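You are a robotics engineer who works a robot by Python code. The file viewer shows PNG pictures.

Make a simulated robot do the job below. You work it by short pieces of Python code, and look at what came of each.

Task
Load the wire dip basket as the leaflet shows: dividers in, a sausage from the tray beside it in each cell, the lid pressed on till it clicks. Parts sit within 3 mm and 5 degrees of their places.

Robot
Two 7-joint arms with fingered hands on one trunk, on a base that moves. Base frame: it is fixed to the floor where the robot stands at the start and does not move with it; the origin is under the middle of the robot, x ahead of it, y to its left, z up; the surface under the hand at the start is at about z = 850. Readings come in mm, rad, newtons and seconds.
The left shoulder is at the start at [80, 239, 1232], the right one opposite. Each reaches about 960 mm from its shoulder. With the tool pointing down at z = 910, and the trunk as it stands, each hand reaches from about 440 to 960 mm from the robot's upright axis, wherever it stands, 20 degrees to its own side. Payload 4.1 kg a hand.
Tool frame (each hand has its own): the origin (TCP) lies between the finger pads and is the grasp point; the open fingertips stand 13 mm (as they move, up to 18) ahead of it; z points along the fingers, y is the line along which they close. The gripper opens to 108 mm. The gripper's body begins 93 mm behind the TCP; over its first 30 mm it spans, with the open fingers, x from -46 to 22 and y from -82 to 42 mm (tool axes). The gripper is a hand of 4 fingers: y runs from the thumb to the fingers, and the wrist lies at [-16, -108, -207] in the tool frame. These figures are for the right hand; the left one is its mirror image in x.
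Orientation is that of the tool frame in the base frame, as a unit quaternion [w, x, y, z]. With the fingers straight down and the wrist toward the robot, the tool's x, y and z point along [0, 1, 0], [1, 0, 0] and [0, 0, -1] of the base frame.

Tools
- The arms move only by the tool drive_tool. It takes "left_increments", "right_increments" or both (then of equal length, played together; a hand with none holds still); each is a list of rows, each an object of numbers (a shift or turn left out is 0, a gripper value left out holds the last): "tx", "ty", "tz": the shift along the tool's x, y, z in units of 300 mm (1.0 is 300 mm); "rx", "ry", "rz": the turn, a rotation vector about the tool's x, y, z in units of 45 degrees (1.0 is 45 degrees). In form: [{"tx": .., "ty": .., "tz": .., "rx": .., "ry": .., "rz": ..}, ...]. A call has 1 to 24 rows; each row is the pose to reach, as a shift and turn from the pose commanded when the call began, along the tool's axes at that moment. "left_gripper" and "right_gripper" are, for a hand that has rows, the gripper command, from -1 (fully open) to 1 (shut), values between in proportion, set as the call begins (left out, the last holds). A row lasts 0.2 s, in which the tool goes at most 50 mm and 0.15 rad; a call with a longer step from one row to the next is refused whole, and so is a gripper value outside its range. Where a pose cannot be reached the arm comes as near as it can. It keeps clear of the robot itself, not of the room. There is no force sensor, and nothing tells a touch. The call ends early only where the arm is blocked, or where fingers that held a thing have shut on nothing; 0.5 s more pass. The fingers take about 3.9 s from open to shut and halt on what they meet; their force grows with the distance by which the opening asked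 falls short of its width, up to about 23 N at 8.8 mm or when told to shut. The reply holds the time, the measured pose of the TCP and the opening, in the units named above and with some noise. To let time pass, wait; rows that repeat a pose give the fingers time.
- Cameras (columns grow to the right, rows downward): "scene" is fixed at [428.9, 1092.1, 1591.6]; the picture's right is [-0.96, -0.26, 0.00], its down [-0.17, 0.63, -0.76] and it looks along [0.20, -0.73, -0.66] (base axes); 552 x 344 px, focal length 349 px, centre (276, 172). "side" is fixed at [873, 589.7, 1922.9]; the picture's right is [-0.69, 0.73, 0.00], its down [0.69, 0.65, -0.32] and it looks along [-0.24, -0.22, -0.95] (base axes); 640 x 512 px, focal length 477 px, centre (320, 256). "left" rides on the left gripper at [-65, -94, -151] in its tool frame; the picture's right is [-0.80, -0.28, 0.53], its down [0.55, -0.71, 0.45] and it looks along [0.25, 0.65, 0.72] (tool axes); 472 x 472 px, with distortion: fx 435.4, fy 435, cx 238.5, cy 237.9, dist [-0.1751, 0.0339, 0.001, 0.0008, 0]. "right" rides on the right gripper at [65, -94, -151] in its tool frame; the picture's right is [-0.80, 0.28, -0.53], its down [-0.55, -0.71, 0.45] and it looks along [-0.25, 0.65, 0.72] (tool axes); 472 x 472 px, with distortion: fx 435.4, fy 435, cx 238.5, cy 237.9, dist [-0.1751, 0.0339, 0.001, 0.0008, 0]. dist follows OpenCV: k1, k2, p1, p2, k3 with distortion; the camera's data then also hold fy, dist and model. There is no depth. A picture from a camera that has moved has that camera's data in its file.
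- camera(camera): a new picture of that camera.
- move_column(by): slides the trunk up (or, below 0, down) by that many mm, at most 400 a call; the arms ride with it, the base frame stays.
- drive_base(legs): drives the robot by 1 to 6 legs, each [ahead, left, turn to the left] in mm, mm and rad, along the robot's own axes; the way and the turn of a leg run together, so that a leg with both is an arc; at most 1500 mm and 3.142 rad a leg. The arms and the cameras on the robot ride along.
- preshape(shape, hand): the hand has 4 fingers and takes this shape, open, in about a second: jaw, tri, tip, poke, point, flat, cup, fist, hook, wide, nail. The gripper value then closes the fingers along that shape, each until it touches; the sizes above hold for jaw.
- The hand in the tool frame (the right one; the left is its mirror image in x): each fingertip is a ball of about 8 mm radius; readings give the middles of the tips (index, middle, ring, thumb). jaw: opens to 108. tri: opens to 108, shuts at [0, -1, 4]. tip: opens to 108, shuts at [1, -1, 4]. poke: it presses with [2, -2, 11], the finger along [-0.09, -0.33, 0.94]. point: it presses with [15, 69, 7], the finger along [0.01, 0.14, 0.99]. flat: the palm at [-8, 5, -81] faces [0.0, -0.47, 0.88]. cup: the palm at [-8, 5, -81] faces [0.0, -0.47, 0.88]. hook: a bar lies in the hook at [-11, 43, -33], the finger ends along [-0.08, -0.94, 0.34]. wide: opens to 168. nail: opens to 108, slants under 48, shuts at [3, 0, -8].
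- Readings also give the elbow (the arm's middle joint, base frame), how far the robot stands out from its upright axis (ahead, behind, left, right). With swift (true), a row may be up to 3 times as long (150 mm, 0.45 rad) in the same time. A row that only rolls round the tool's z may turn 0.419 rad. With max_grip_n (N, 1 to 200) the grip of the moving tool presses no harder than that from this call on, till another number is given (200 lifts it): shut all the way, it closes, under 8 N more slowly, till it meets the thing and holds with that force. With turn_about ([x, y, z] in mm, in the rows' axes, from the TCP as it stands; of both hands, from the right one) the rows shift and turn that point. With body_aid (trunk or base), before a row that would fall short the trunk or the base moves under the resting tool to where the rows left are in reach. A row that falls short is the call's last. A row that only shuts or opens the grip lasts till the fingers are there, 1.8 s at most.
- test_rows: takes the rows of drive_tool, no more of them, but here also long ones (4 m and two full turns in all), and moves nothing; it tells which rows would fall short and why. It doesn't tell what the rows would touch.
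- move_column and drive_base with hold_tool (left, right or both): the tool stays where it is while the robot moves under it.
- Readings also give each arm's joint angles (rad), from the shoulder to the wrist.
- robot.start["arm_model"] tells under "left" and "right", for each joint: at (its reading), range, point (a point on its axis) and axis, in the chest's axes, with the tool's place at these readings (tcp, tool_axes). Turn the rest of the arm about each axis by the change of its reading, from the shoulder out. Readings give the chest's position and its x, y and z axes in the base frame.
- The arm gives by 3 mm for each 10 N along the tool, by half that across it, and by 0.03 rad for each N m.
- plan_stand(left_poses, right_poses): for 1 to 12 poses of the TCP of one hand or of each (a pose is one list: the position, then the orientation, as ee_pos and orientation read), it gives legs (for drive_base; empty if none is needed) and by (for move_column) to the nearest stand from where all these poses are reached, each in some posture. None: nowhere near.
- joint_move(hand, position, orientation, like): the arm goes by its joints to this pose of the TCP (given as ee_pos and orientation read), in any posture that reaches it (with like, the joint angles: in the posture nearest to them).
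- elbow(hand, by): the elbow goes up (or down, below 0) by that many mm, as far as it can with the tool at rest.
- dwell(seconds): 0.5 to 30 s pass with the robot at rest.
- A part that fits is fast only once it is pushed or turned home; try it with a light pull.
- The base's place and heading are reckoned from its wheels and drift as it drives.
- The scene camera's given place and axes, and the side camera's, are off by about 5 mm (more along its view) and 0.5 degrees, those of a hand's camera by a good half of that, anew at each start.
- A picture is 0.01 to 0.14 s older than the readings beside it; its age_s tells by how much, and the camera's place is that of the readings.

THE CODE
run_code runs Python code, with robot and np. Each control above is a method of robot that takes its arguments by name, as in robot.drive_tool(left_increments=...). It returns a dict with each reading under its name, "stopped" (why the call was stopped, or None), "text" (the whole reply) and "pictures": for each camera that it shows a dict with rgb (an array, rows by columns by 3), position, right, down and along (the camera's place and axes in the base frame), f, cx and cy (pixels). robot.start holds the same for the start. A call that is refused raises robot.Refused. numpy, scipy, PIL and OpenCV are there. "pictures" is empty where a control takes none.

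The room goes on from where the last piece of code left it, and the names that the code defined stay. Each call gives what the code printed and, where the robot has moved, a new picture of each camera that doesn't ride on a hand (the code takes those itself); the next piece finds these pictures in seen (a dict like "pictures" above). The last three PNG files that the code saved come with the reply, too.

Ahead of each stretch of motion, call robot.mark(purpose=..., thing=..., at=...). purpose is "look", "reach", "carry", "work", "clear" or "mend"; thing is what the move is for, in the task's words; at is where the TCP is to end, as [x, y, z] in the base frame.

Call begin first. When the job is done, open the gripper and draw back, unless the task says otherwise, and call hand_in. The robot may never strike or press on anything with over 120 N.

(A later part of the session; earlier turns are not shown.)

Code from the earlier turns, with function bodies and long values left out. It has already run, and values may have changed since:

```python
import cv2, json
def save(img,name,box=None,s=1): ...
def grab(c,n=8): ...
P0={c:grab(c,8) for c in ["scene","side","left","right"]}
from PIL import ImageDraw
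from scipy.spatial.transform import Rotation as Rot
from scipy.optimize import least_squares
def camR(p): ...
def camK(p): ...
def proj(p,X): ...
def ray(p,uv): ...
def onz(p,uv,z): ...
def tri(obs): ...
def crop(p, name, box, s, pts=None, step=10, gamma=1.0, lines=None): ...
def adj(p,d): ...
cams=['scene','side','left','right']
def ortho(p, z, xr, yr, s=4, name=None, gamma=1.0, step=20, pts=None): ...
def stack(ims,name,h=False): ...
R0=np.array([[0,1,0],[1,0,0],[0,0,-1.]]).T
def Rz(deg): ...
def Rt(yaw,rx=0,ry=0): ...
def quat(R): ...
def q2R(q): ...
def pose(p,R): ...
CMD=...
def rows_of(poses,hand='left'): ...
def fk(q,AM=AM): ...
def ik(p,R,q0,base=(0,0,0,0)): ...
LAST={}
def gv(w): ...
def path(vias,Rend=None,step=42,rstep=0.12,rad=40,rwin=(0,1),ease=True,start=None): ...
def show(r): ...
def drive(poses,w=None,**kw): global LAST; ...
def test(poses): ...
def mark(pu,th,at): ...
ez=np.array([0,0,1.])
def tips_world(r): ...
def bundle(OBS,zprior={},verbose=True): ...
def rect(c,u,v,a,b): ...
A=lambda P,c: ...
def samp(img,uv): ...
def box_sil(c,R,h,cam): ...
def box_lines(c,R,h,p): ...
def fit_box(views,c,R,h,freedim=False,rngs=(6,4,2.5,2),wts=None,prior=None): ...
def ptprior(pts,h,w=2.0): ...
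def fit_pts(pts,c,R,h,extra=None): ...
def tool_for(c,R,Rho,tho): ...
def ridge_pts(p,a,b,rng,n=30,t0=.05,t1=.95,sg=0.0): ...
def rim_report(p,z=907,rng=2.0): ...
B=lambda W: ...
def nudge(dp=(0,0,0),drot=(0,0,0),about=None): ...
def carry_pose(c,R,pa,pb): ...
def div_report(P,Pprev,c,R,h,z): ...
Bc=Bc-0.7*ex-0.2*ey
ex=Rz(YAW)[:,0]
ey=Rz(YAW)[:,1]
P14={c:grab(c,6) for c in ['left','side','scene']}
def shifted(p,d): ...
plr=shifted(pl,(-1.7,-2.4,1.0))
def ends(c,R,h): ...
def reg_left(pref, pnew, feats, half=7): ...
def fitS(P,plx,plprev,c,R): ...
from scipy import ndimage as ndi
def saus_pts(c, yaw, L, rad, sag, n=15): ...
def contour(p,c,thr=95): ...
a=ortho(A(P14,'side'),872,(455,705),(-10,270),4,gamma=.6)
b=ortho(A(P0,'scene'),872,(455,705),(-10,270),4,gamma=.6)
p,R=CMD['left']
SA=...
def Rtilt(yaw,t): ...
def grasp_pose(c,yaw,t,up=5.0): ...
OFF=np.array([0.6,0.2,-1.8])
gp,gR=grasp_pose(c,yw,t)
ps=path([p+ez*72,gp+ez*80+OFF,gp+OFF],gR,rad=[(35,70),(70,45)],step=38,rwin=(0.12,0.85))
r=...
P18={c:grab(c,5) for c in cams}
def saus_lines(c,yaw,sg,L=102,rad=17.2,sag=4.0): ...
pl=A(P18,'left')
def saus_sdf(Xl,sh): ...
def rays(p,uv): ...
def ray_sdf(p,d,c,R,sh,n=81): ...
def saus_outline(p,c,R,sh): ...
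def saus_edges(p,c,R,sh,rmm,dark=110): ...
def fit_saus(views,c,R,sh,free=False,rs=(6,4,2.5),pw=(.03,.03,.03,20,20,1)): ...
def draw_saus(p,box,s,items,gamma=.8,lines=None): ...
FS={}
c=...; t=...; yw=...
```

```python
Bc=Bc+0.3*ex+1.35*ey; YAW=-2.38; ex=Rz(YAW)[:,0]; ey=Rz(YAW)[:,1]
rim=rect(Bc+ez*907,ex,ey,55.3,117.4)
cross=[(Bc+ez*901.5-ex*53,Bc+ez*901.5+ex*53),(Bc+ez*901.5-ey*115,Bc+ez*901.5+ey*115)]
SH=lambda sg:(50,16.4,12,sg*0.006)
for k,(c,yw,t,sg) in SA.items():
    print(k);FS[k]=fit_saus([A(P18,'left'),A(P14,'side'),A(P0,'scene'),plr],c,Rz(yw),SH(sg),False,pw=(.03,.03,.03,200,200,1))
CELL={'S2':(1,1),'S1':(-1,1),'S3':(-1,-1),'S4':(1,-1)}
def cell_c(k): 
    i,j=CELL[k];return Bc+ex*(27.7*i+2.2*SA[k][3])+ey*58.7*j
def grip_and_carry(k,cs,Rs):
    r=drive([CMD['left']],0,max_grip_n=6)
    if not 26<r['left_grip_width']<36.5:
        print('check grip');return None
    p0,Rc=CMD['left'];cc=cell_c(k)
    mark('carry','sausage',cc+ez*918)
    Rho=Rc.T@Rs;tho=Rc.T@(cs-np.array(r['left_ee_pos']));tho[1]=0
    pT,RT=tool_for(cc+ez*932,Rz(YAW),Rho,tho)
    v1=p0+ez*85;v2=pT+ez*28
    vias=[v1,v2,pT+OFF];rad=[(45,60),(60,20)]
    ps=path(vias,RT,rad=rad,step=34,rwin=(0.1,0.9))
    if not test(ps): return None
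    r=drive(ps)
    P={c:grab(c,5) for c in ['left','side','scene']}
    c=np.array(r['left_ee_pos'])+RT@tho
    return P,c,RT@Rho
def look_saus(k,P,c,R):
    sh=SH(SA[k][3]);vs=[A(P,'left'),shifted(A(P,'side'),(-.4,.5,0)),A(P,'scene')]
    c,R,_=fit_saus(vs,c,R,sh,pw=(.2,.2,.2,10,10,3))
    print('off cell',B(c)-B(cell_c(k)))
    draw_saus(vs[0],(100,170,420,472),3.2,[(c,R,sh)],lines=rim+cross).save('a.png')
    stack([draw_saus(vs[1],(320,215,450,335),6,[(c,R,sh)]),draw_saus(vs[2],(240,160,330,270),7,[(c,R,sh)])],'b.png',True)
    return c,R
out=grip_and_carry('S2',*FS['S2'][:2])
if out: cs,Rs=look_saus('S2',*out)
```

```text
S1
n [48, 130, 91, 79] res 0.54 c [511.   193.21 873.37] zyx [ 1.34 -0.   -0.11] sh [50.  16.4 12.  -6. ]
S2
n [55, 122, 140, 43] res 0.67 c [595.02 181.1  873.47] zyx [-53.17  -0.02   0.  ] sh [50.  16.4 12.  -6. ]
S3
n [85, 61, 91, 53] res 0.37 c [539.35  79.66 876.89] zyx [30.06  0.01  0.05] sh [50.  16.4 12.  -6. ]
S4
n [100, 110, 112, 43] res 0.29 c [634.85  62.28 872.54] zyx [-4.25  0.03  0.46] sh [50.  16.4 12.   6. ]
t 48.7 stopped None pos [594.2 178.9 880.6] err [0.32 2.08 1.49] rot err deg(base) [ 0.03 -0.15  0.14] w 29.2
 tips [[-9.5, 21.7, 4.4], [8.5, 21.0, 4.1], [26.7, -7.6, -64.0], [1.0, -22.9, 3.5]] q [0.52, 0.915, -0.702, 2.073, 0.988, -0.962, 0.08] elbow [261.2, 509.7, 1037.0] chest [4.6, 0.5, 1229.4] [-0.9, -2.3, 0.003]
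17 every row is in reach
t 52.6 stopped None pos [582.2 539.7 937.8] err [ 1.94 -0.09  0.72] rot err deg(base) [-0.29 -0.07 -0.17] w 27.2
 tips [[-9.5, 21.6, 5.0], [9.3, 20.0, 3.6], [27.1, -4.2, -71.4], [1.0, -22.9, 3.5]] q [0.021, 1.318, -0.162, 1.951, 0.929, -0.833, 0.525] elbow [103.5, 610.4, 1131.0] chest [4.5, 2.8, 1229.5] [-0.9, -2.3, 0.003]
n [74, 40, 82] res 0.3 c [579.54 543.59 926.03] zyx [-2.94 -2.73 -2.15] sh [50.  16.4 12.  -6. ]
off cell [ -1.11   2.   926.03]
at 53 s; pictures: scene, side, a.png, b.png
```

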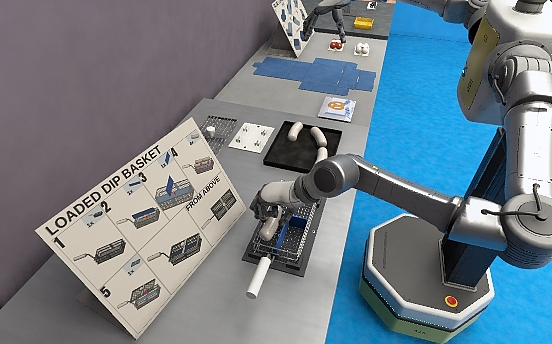

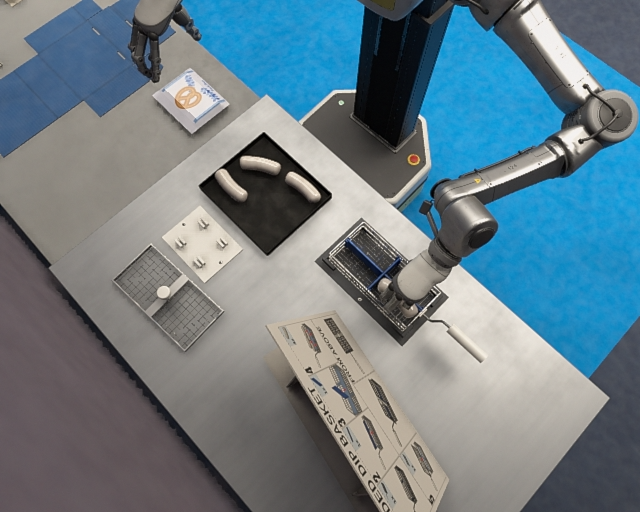

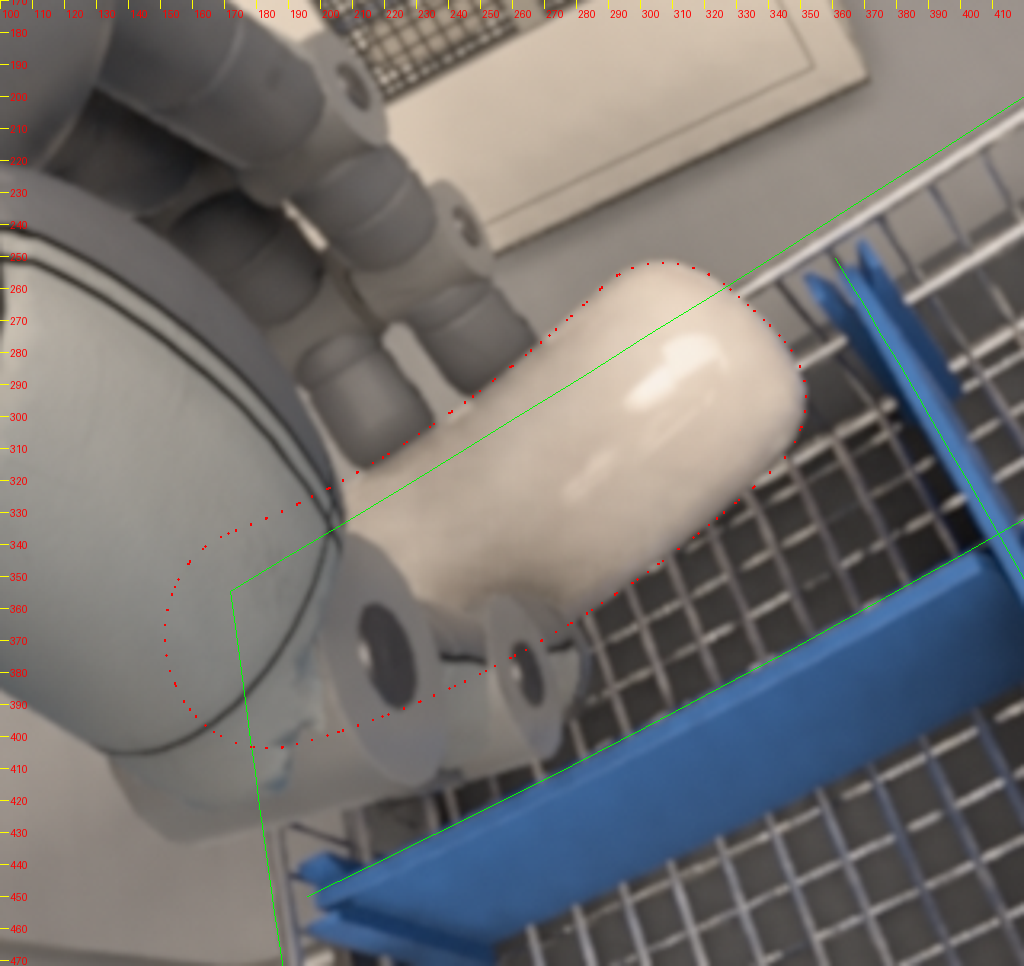

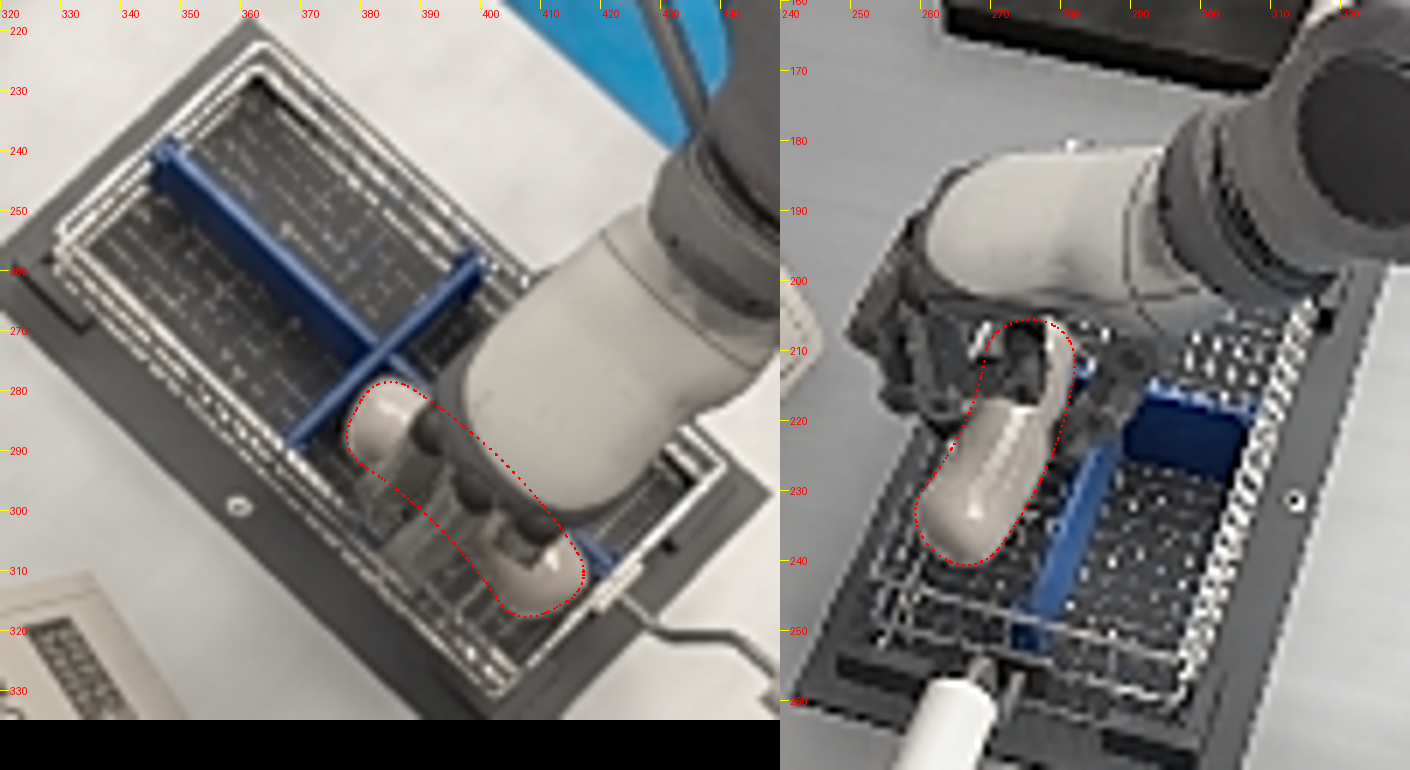

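```python
def set_down(k,cs,Rs):
    cc=cell_c(k);tz=tips_world(LAST)[[0,1,3,3],2].mean()
    d=cc-cs;d[2]=0
    dyaw=YAW-Rot.from_matrix(Rs).as_euler('ZYX',degrees=True)[0]
    p,R=nudge(d,(0,0,dyaw*0.8),cs);dz=tz-914.3
    r=drive([(p-ez*dz*f,R) for f in (.15,.45,.8,1)])
    print(B(tips_world(r)))
    Pd=grab('left',3)
    mark('clear','sausage',p+ez*40)
    r=drive([CMD['left']],44)
    P={c:grab(c,4) for c in ['left','side','scene']}
    stack([crop(Pd,None,(100,170,420,472),2.2,gamma=.8),crop(P['left'],None,(100,170,420,472),2.2,gamma=.8)],'a.png',True)
    stack([crop(P['side'],None,(320,215,450,335),6,gamma=.8),crop(P['scene'],None,(240,160,330,270),7,gamma=.8)],'b.png',True)
set_down('S2',cs,Rs)
c,yw,t,sg=SA['S3'];FS['S3']=fit_saus([A(P18,'left'),A(P14,'side')],c+ez*.7,Rz(yw),SH(sg),False,rs=(3,2),pw=(.1,.1,3,200,200,1))
draw_saus(A(P18,'left'),(260,20,472,272),3,[FS['S3']]).save('c.png')
```

```text
t 53.9 stopped None pos [580.7 537.2 916.7] err [-0.62 -0.55 -0.88] rot err deg(base) [ 0.09  0.17 -0.11] w 25.8
 tips [[-9.5, 21.6, 5.0], [9.3, 20.0, 3.6], [27.1, -4.2, -71.4], [1.0, -22.9, 3.5]] q [0.021, 1.279, -0.188, 1.941, 0.871, -0.831, 0.538] elbow [106.8, 604.6, 1115.9] chest [4.3, 2.7, 1229.5] [-0.9, -2.3, 0.003]
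[[ 48.02  45.25 914.28]
 [ 45.94  64.01 915.51]
 [ 12.71  81.13 987.14]
 [  3.48  54.97 910.51]]
t 55.3 stopped None pos [581.  537.4 916.8] err [-0.32 -0.35 -0.78] rot err deg(base) [ 0.17  0.25 -0.11] w 42.2
 tips [[-8.7, 29.8, 4.4], [9.8, 30.2, 3.1], [27.0, -8.4, -60.3], [2.9, -29.9, 2.6]] q [0.023, 1.279, -0.188, 1.939, 0.871, -0.831, 0.538] elbow [106.8, 604.6, 1115.9] chest [4.3, 2.6, 1229.5] [-0.9, -2.3, 0.003]
n [35, 88] res 0.36 c [541.77  72.21 873.06] zyx [29.93 -0.02  0.19] sh [50.  16.4 12.  -6. ]
at 55 s; pictures: scene, side, a.png, b.png, c.png
```

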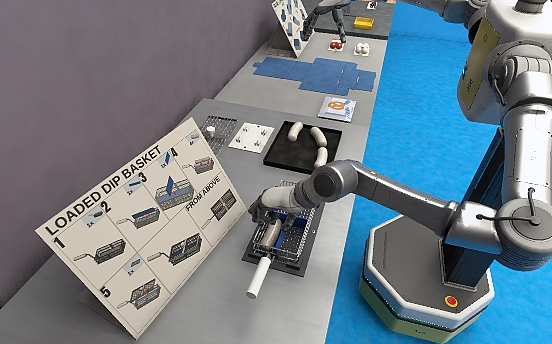

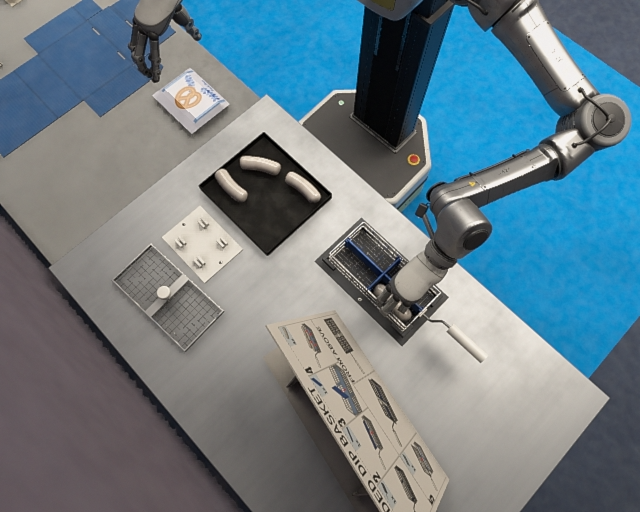

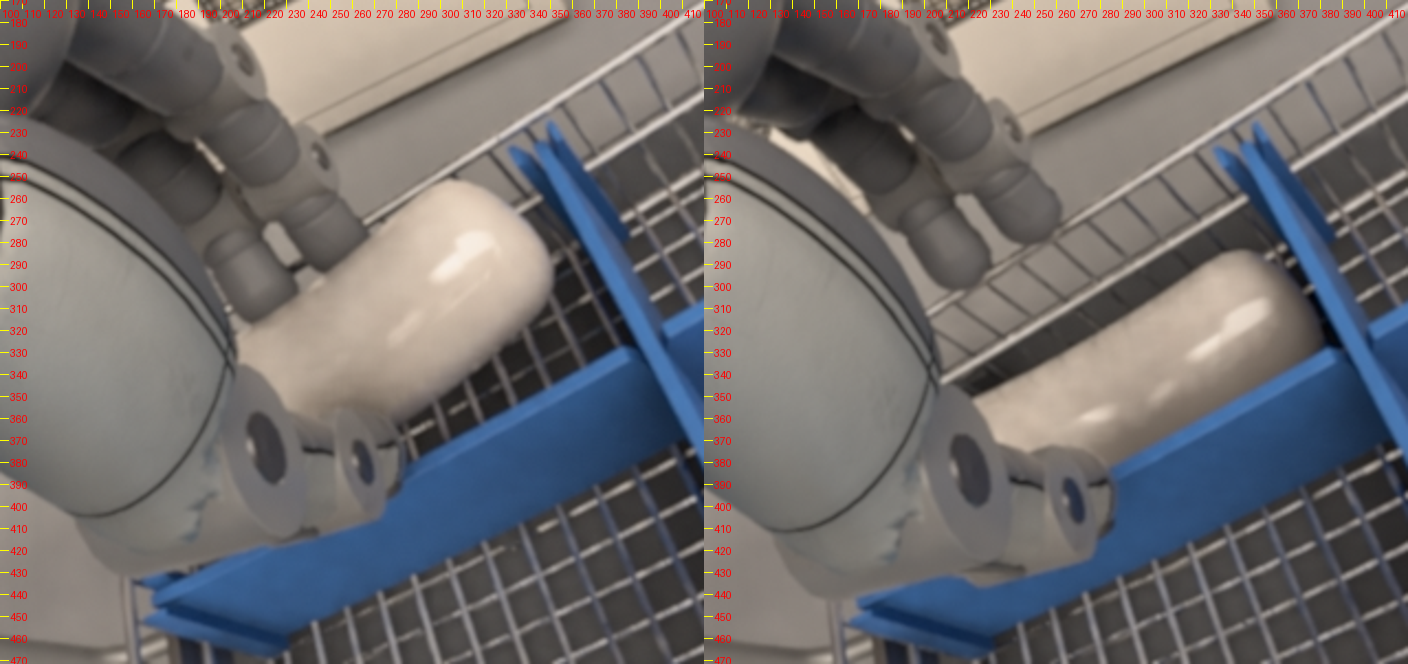

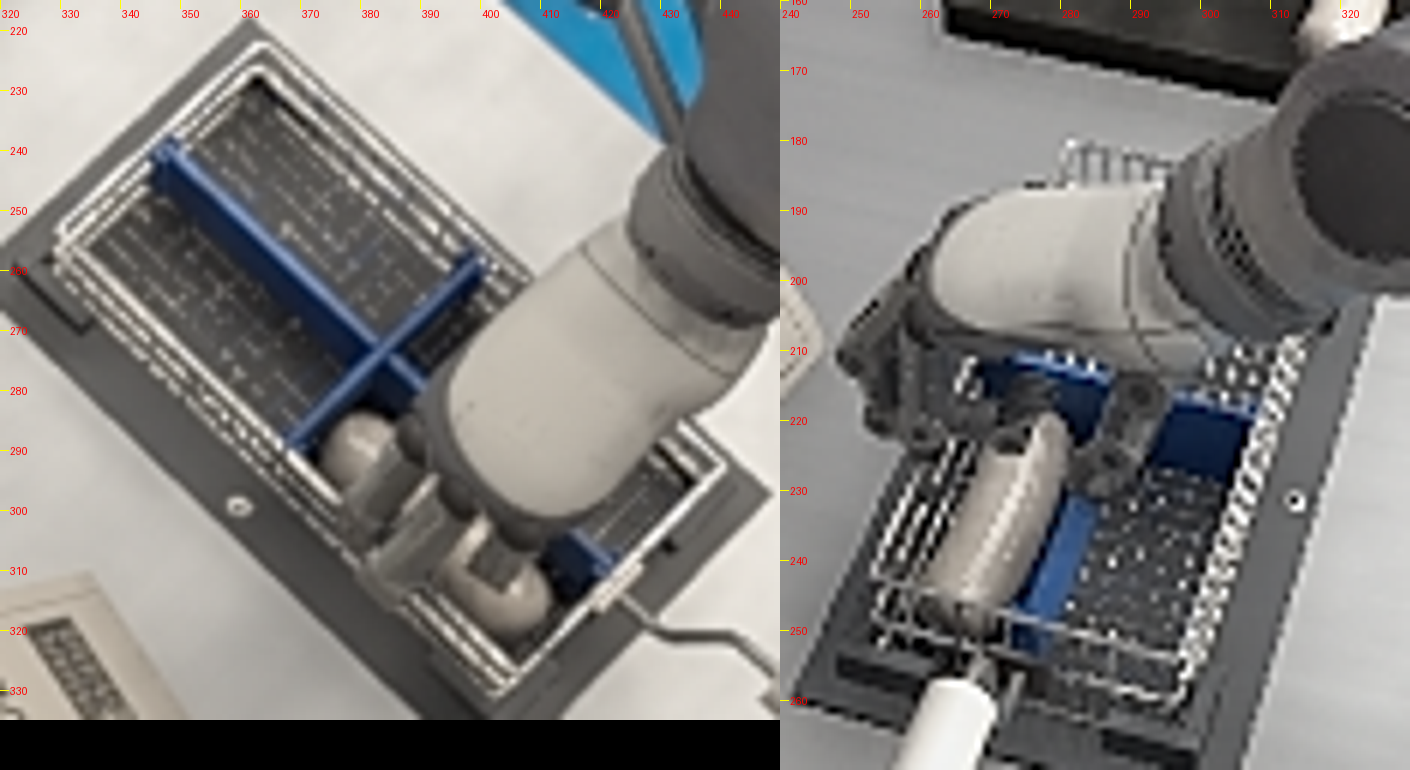

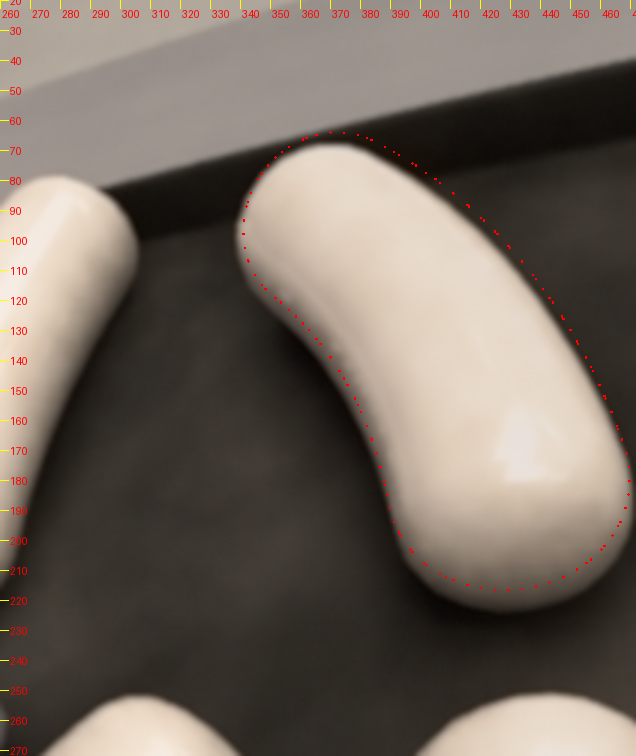

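```python
OFF=np.array([0.3,0.0,-1.0])
def reach_saus(k,t,up,w):
    c,Rs,_=FS[k];yw=Rot.from_matrix(Rs).as_euler('ZYX',degrees=True)[0];c=np.array([c[0],c[1],872.5])
    gp,gR=grasp_pose(c,yw,t,up);p=CMD['left'][0]
    mark('reach','sausage',gp)
    ps=path([p+ez*42,gp+ez*75+OFF,gp+OFF],gR,rad=[(30,60),(70,45)],step=40,rwin=(0.08,0.85))
    if not test(ps): return
    r=drive(ps,w)
    P={q:grab(q,4) for q in ['left','side','scene']}
    draw_saus(A(P,'left'),(100,170,420,472),3,[FS[k]],gamma=.7).save('a.png')
    crop(A(P,'scene'),'b.png',(235,100,355,285),6,pts=tips_world(r),gamma=.7)
    print(tips_world(r))
    return P
Pq=reach_saus('S1',9,3.0,44)
```

```text
14 every row is in reach
t 59.3 stopped None pos [511.  188.1 880. ] err [-1.18 -4.33  1.99] rot err deg(base) [ 0.01 -0.16 -0.2 ] w 45.1
 tips [[-8.7, 29.8, 4.4], [9.8, 30.2, 3.1], [27.0, -8.4, -60.3], [2.4, -30.3, 1.6]] q [0.506, 0.808, -0.838, 2.328, 0.478, -1.693, 1.222] elbow [270.1, 485.4, 1006.0] chest [4.9, 0.9, 1228.6] [-0.9, -2.3, 0.003]
[[539.94 179.97 871.07]
 [540.16 198.48 872.3 ]
 [511.43 215.11 940.88]
 [480.77 189.9  883.08]]
at 59 s; pictures: scene, side, a.png, b.png
```

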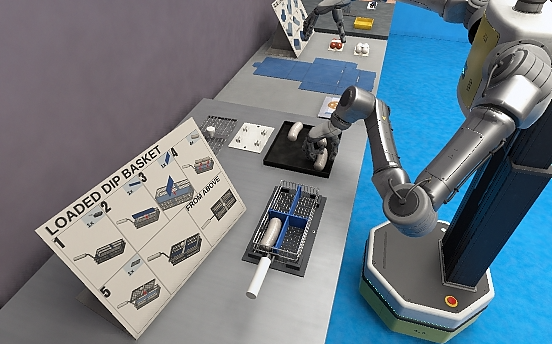

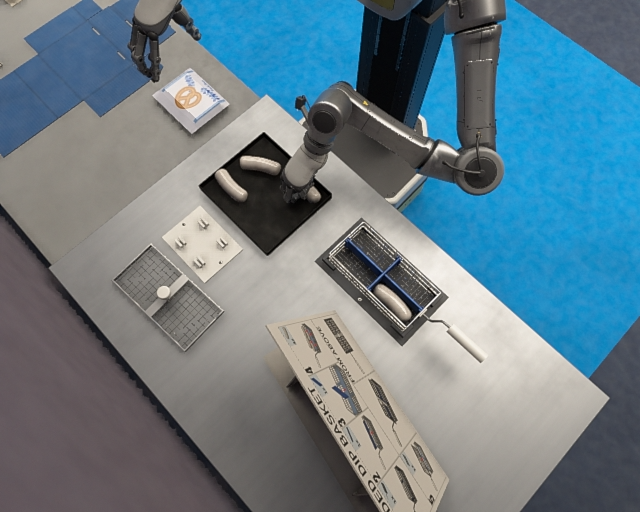

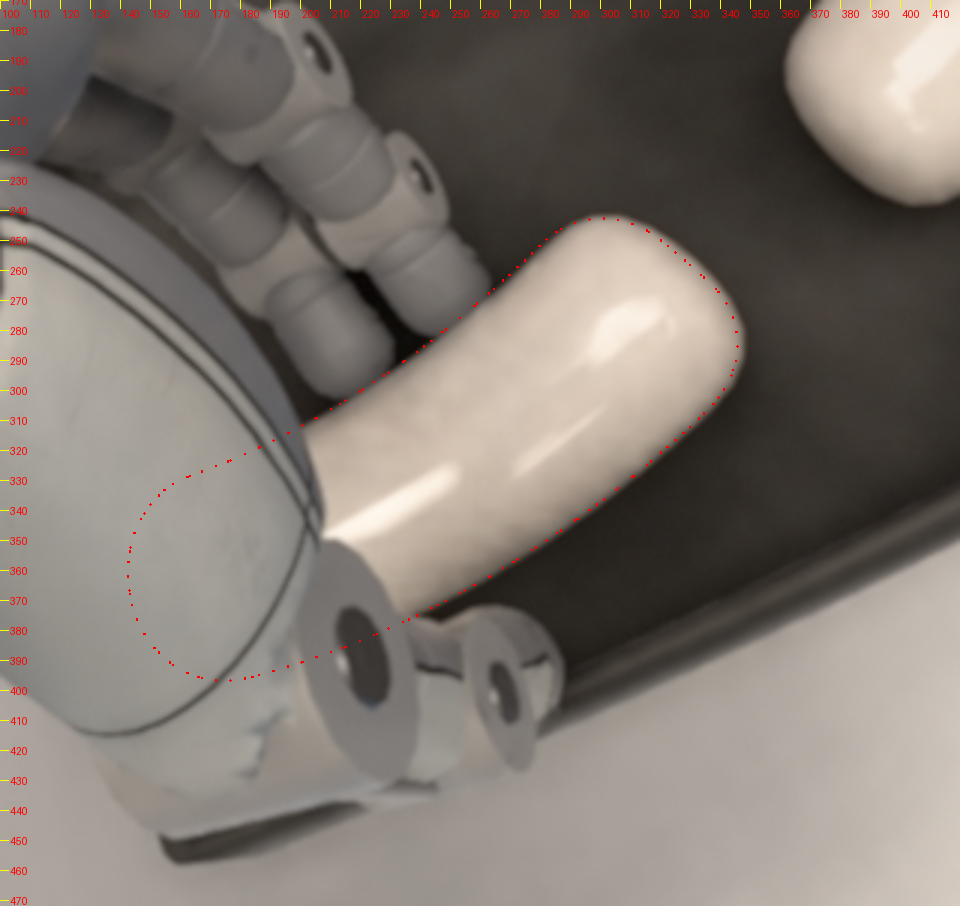

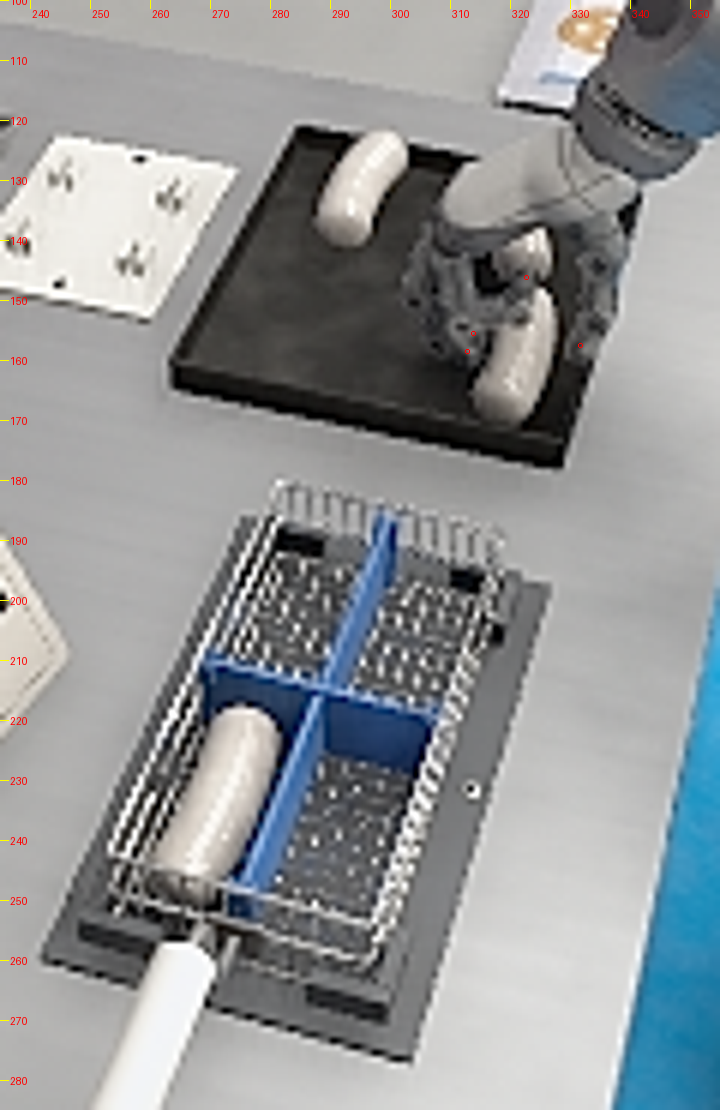

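```python
def grip_and_carry(k,cs,Rs,up=3.0):
    mid=tips_world(LAST)[[0,1,3,3]].mean(0);d=np.array([cs[0],cs[1],872.5+up])-mid
    if np.linalg.norm(d)>2.0:
        q=nudge(d*0.85);r=drive([q]*6,0,max_grip_n=7)
    else: r=drive([CMD['left']],0,max_grip_n=7)
    if not 26<r['left_grip_width']<33:
        print('check grip');return None
    return carry_saus(k,cs,Rs)
def carry_saus(k,cs,Rs):
    r=LAST;p0,Rc=CMD['left'];cc=cell_c(k)
    mark('carry','sausage',cc+ez*918)
    Rho=Rc.T@Rs;tho=Rc.T@(cs-np.array(r['left_ee_pos']));tho[1]=0
    pT,RT=tool_for(cc+ez*934,Rz(YAW),Rho,tho)
    ps=path([p0+ez*85,pT+ez*28,pT+OFF],RT,rad=[(45,60),(60,20)],step=34,rwin=(0.1,0.9))
    if not test(ps): return None
    r=drive(ps)
    P={c:grab(c,5) for c in ['left','side','scene']}
    return P,np.array(r['left_ee_pos'])+RT@tho-2*ez,RT@Rho
out=grip_and_carry('S1',*FS['S1'][:2])
if out: cs,Rs=look_saus('S1',*out)
```

```text
t 61.0 stopped None pos [512.2 193.  879.8] err [-0.47 -2.52  3.39] rot err deg(base) [ 0.01  0.33 -0.12] w 24.9
 tips [[-9.5, 17.7, 3.9], [9.7, 18.1, 3.7], [27.6, -8.6, -65.1], [2.1, -27.8, 2.7]] q [0.503, 0.817, -0.827, 2.327, 0.496, -1.688, 1.215] elbow [264.4, 486.9, 1003.1] chest [3.8, 0.7, 1229.6] [-0.9, -2.3, 0.003]
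check grip
at 61 s; pictures: scene, side
```

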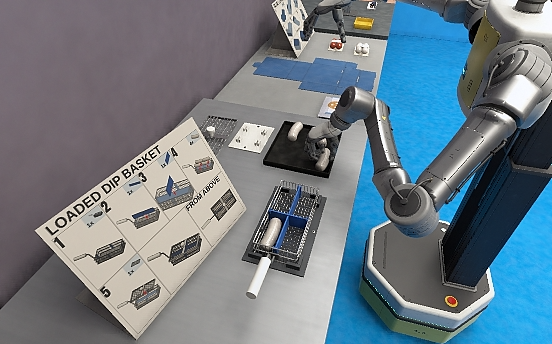

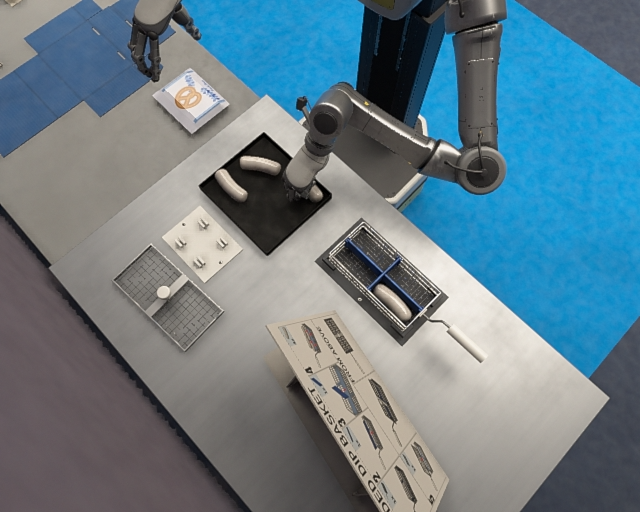

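```python
P={q:grab(q,5) for q in cams}
stack([crop(Pq['left'],None,(130,200,400,472),2.6,gamma=.6),draw_saus(A(P,'left'),(130,200,400,472),2.6,[FS['S1']],gamma=.6)],'a.png',True)
stack([crop(Pq['scene'],None,(290,120,350,185),11,gamma=.6),crop(P['scene'],None,(290,120,350,185),11,gamma=.6)],'b.png',True)
stack([crop(Pq['side'],None,(190,125,340,260),4.6,gamma=.6),crop(P['side'],None,(190,125,340,260),4.6,gamma=.6)],'c.png',True)
print(tips_world(LAST))
```

```text
[[529.23 183.86 873.08]
 [529.25 203.07 873.22]
 [513.68 220.62 945.44]
 [484.29 194.51 881.64]]
at 61 s; pictures: a.png, b.png, c.png
```

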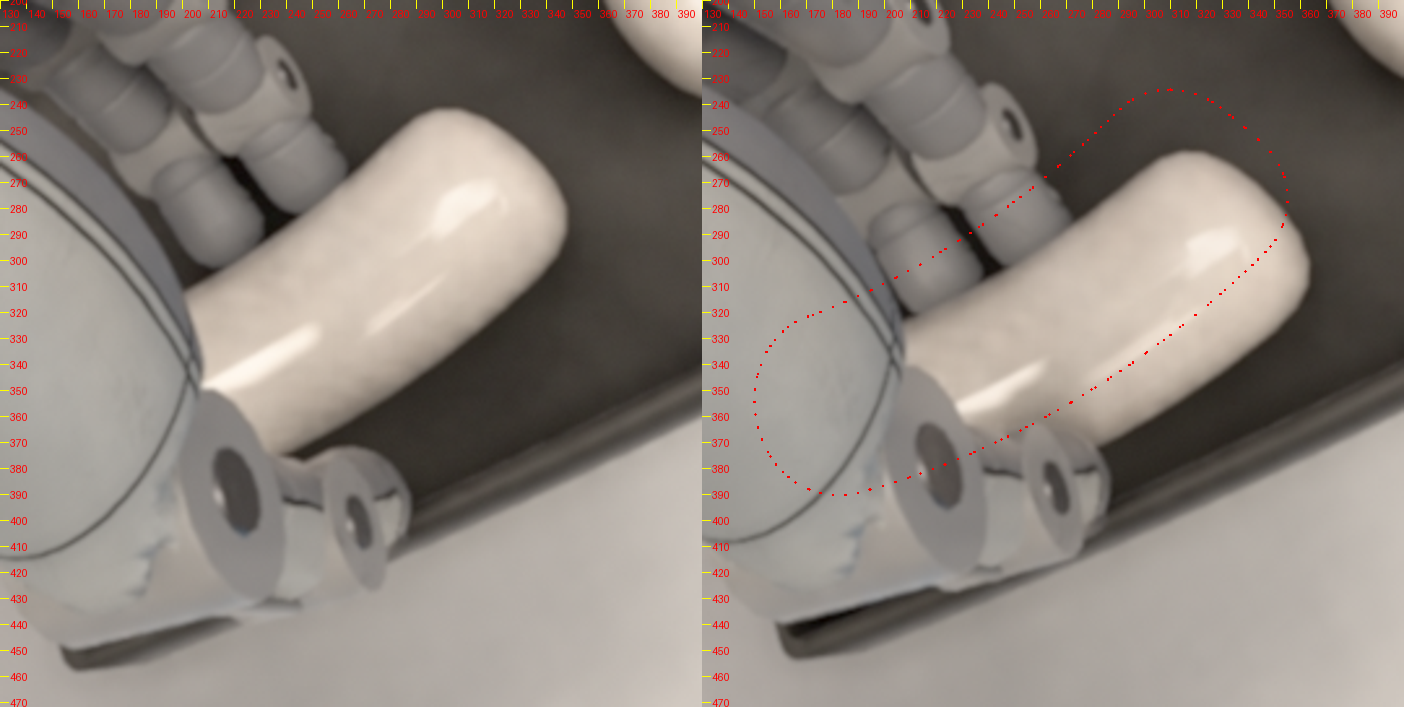

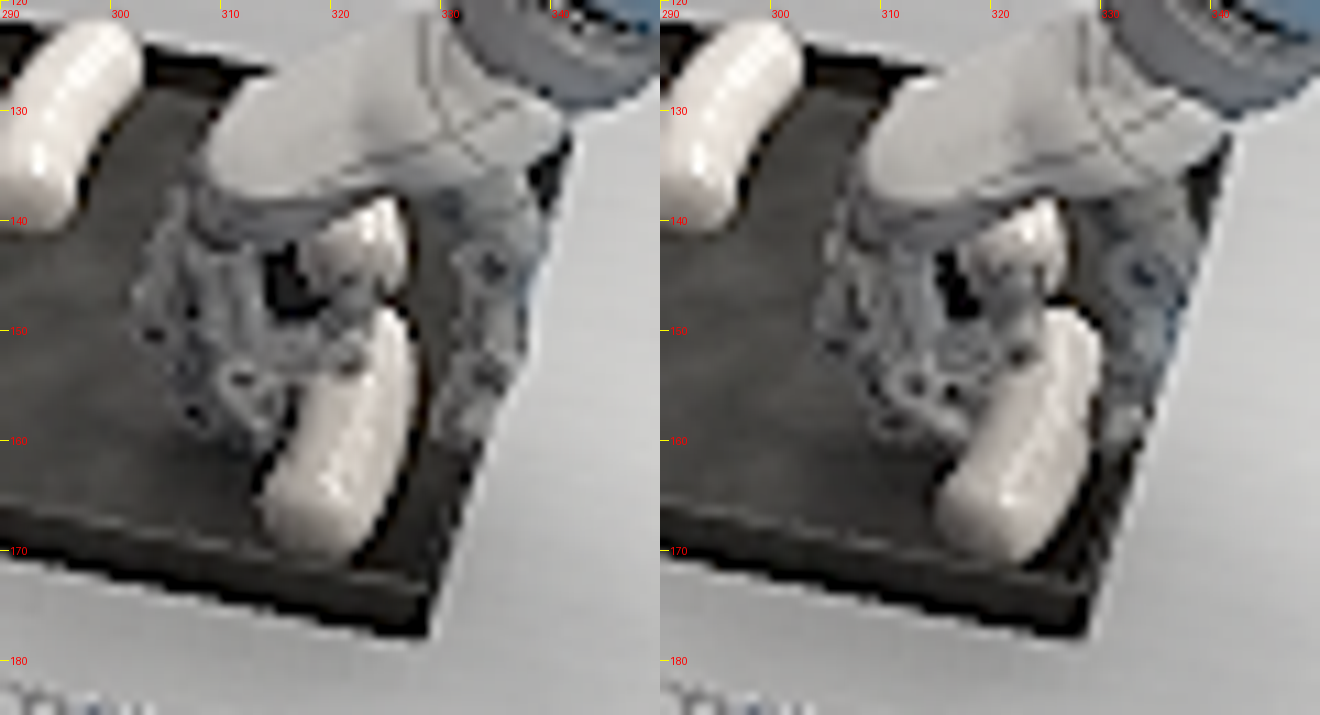

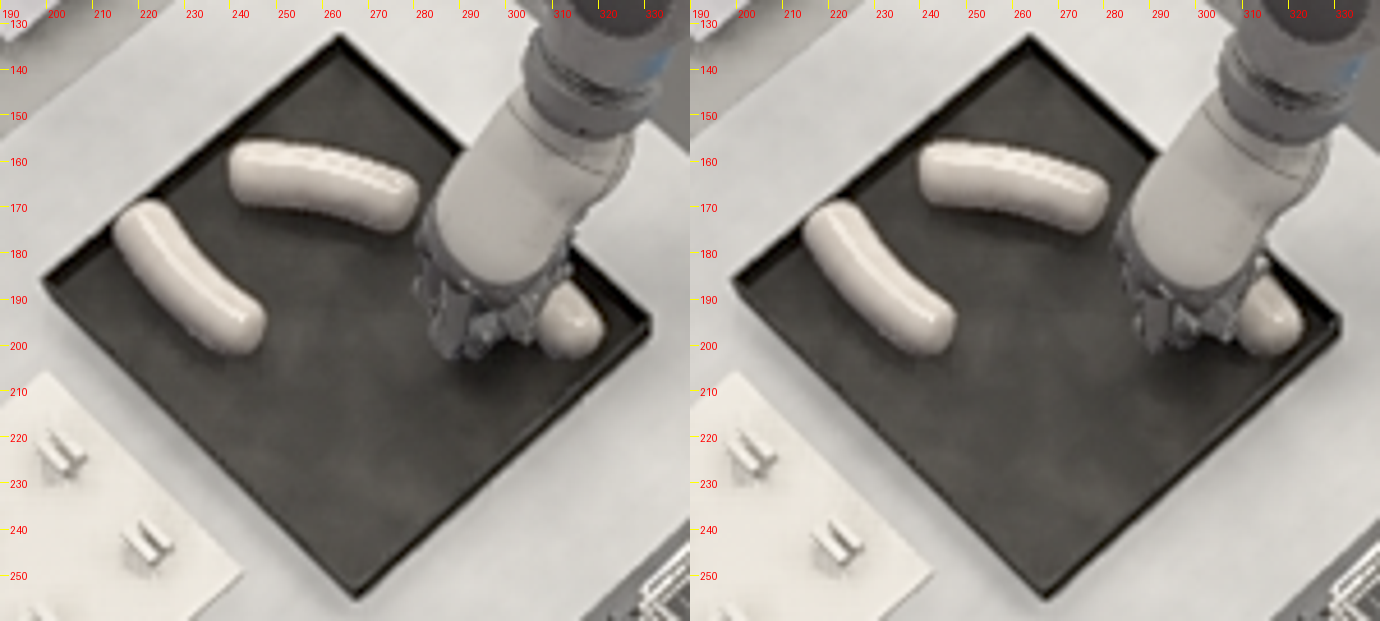

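```python
mark('carry','sausage',cell_c('S1')+ez*918)
p,R=CMD['left']
r=drive([(p+ez*d,R) for d in (3,8,16,26,34)])
P={q:grab(q,5) for q in ['left','side','scene']}
c=tips_world(r)[[0,1,3,3]].mean(0)-5*ez
cs,Rs,_=fit_saus([A(P,'left'),A(P,'side'),A(P,'scene')],c,Rz(0),SH(-1),pw=(.2,.2,.2,10,10,3))
draw_saus(A(P,'left'),(130,200,400,472),3,[(cs,Rs,SH(-1))],gamma=.6).save('a.png')
draw_saus(A(P,'scene'),(290,110,350,185),11,[(cs,Rs,SH(-1))],gamma=.6).save('b.png')
print(tips_world(r))
```

```text
t 62.5 stopped None pos [511.9 194.7 911.8] err [-0.77 -0.82  1.39] rot err deg(base) [ 0.17 -0.16 -0.22] w 24.1
 tips [[-8.4, 18.3, 4.3], [9.7, 19.0, 3.6], [27.0, -4.4, -71.2], [2.2, -24.9, 3.7]] q [0.548, 0.84, -0.791, 2.381, 0.562, -1.747, 1.236] elbow [276.8, 488.8, 1020.8] chest [2.8, 0.9, 1229.7] [-0.9, -2.3, 0.003]
n [83, 28, 81] res 0.2 c [505.14 197.29 903.55] zyx [-3.18 -3.56 -2.49] sh [50.  16.4 12.  -6. ]
[[529.48 186.66 904.71]
 [529.93 204.77 905.35]
 [517.97 221.62 982.91]
 [486.69 196.4  911.98]]
at 62 s; pictures: scene, side, a.png, b.png
```

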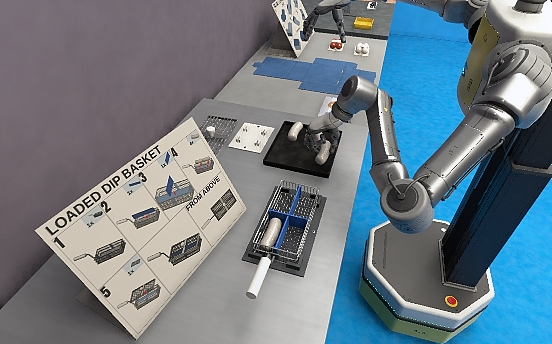

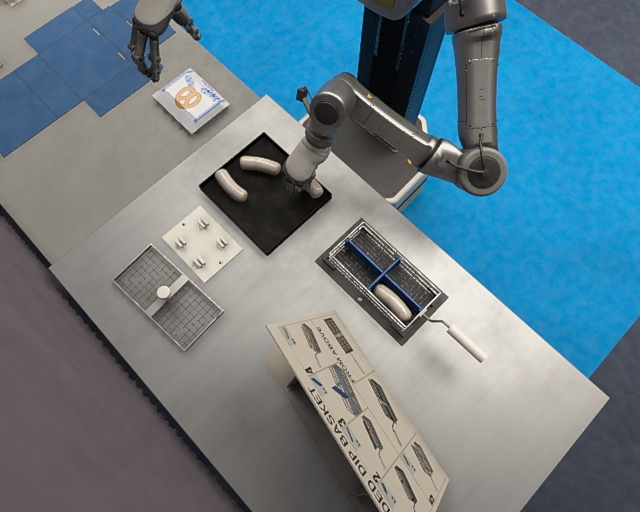

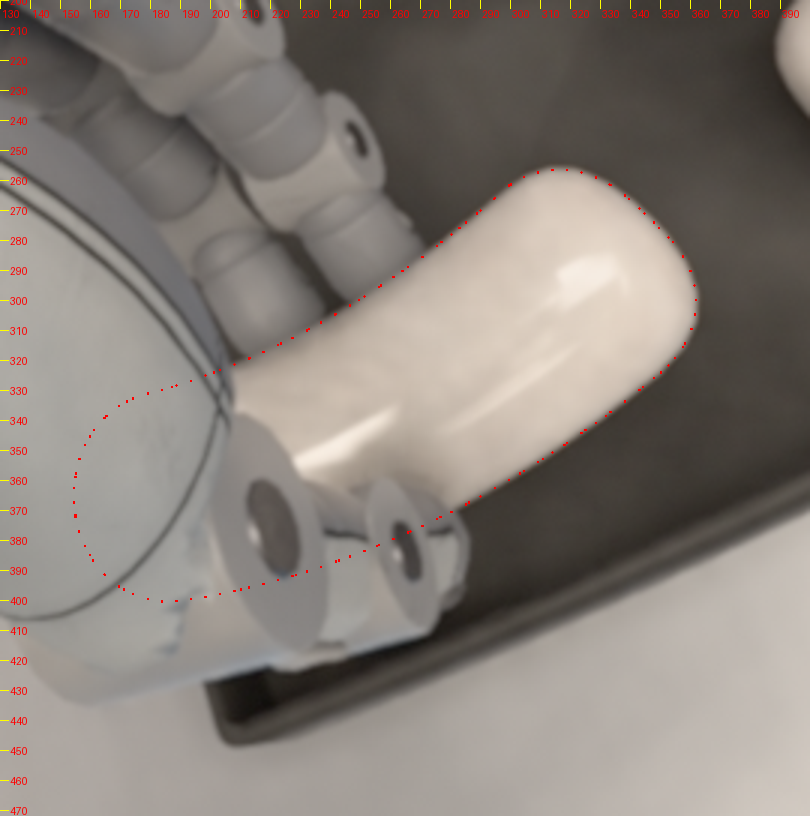

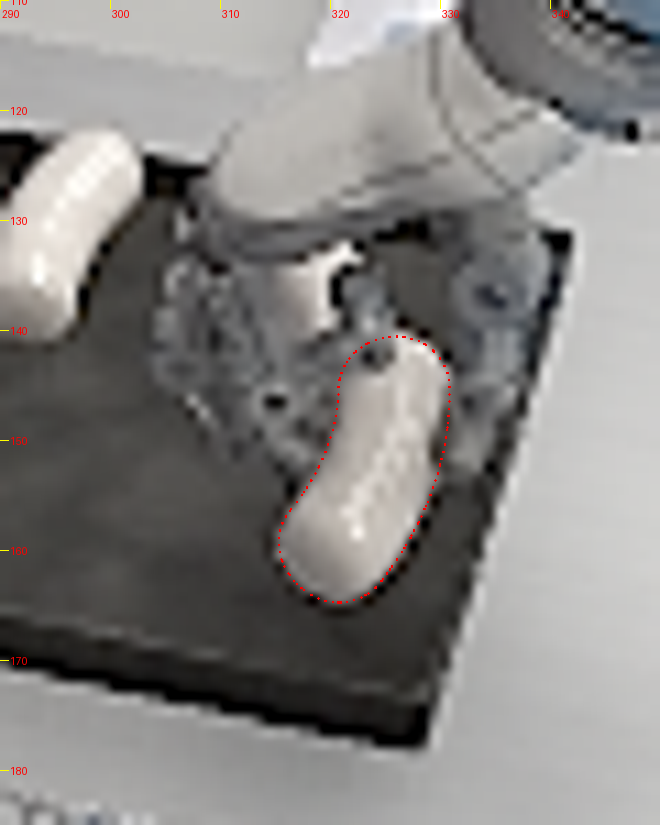

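```python
def carry_saus(k,cs,Rs,keep_y=False):
    r=LAST;p0,Rc=CMD['left'];cc=cell_c(k)
    mark('carry','sausage',cc+ez*918)
    Rs=Rz(Rot.from_matrix(Rs).as_euler('ZYX',degrees=True)[0])
    Rho=Rc.T@Rs;tho=Rc.T@(cs-np.array(r['left_ee_pos']))
    if not keep_y: tho[1]=np.array(r['left_fingertips'])[[0,1,3,3],1].mean()-1.5
    pT,RT=tool_for(cc+ez*933,Rz(YAW),Rho,tho)
    ps=path([np.r_[p0[:2],965],pT+ez*26,pT+OFF],RT,rad=[(45,60),(60,20)],step=34,rwin=(0.1,0.9))
    if not test(ps): return None
    r=drive(ps)
    P={c:grab(c,5) for c in ['left','side','scene']}
    return P,np.array(r['left_ee_pos'])+RT@tho-1*ez,RT@Rho
out=carry_saus('S1',cs,Rs,True)
if out: cs,Rs=look_saus('S1',*out)
```

```text
15 every row is in reach
t 66.7 stopped None pos [531.1 541.3 943.8] err [-1.21 -0.06  3.55] rot err deg(base) [ 0.24 -0.15 -0.21] w 24.7
 tips [[-8.4, 18.3, 4.3], [9.7, 19.0, 3.6], [27.0, -4.4, -71.2], [1.8, -25.6, 3.4]] q [0.059, 1.342, -0.108, 1.99, 1.094, -1.185, 0.524] elbow [114.5, 612.5, 1143.1] chest [4.8, 2.3, 1229.6] [-0.9, -2.3, 0.003]
n [73, 48, 93] res 0.4 c [524.77 543.72 933.24] zyx [-2.99 -5.3  -1.01] sh [50.  16.4 12.  -6. ]
off cell [ -0.44  -0.16 933.24]
at 67 s; pictures: scene, side, a.png, b.png
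```

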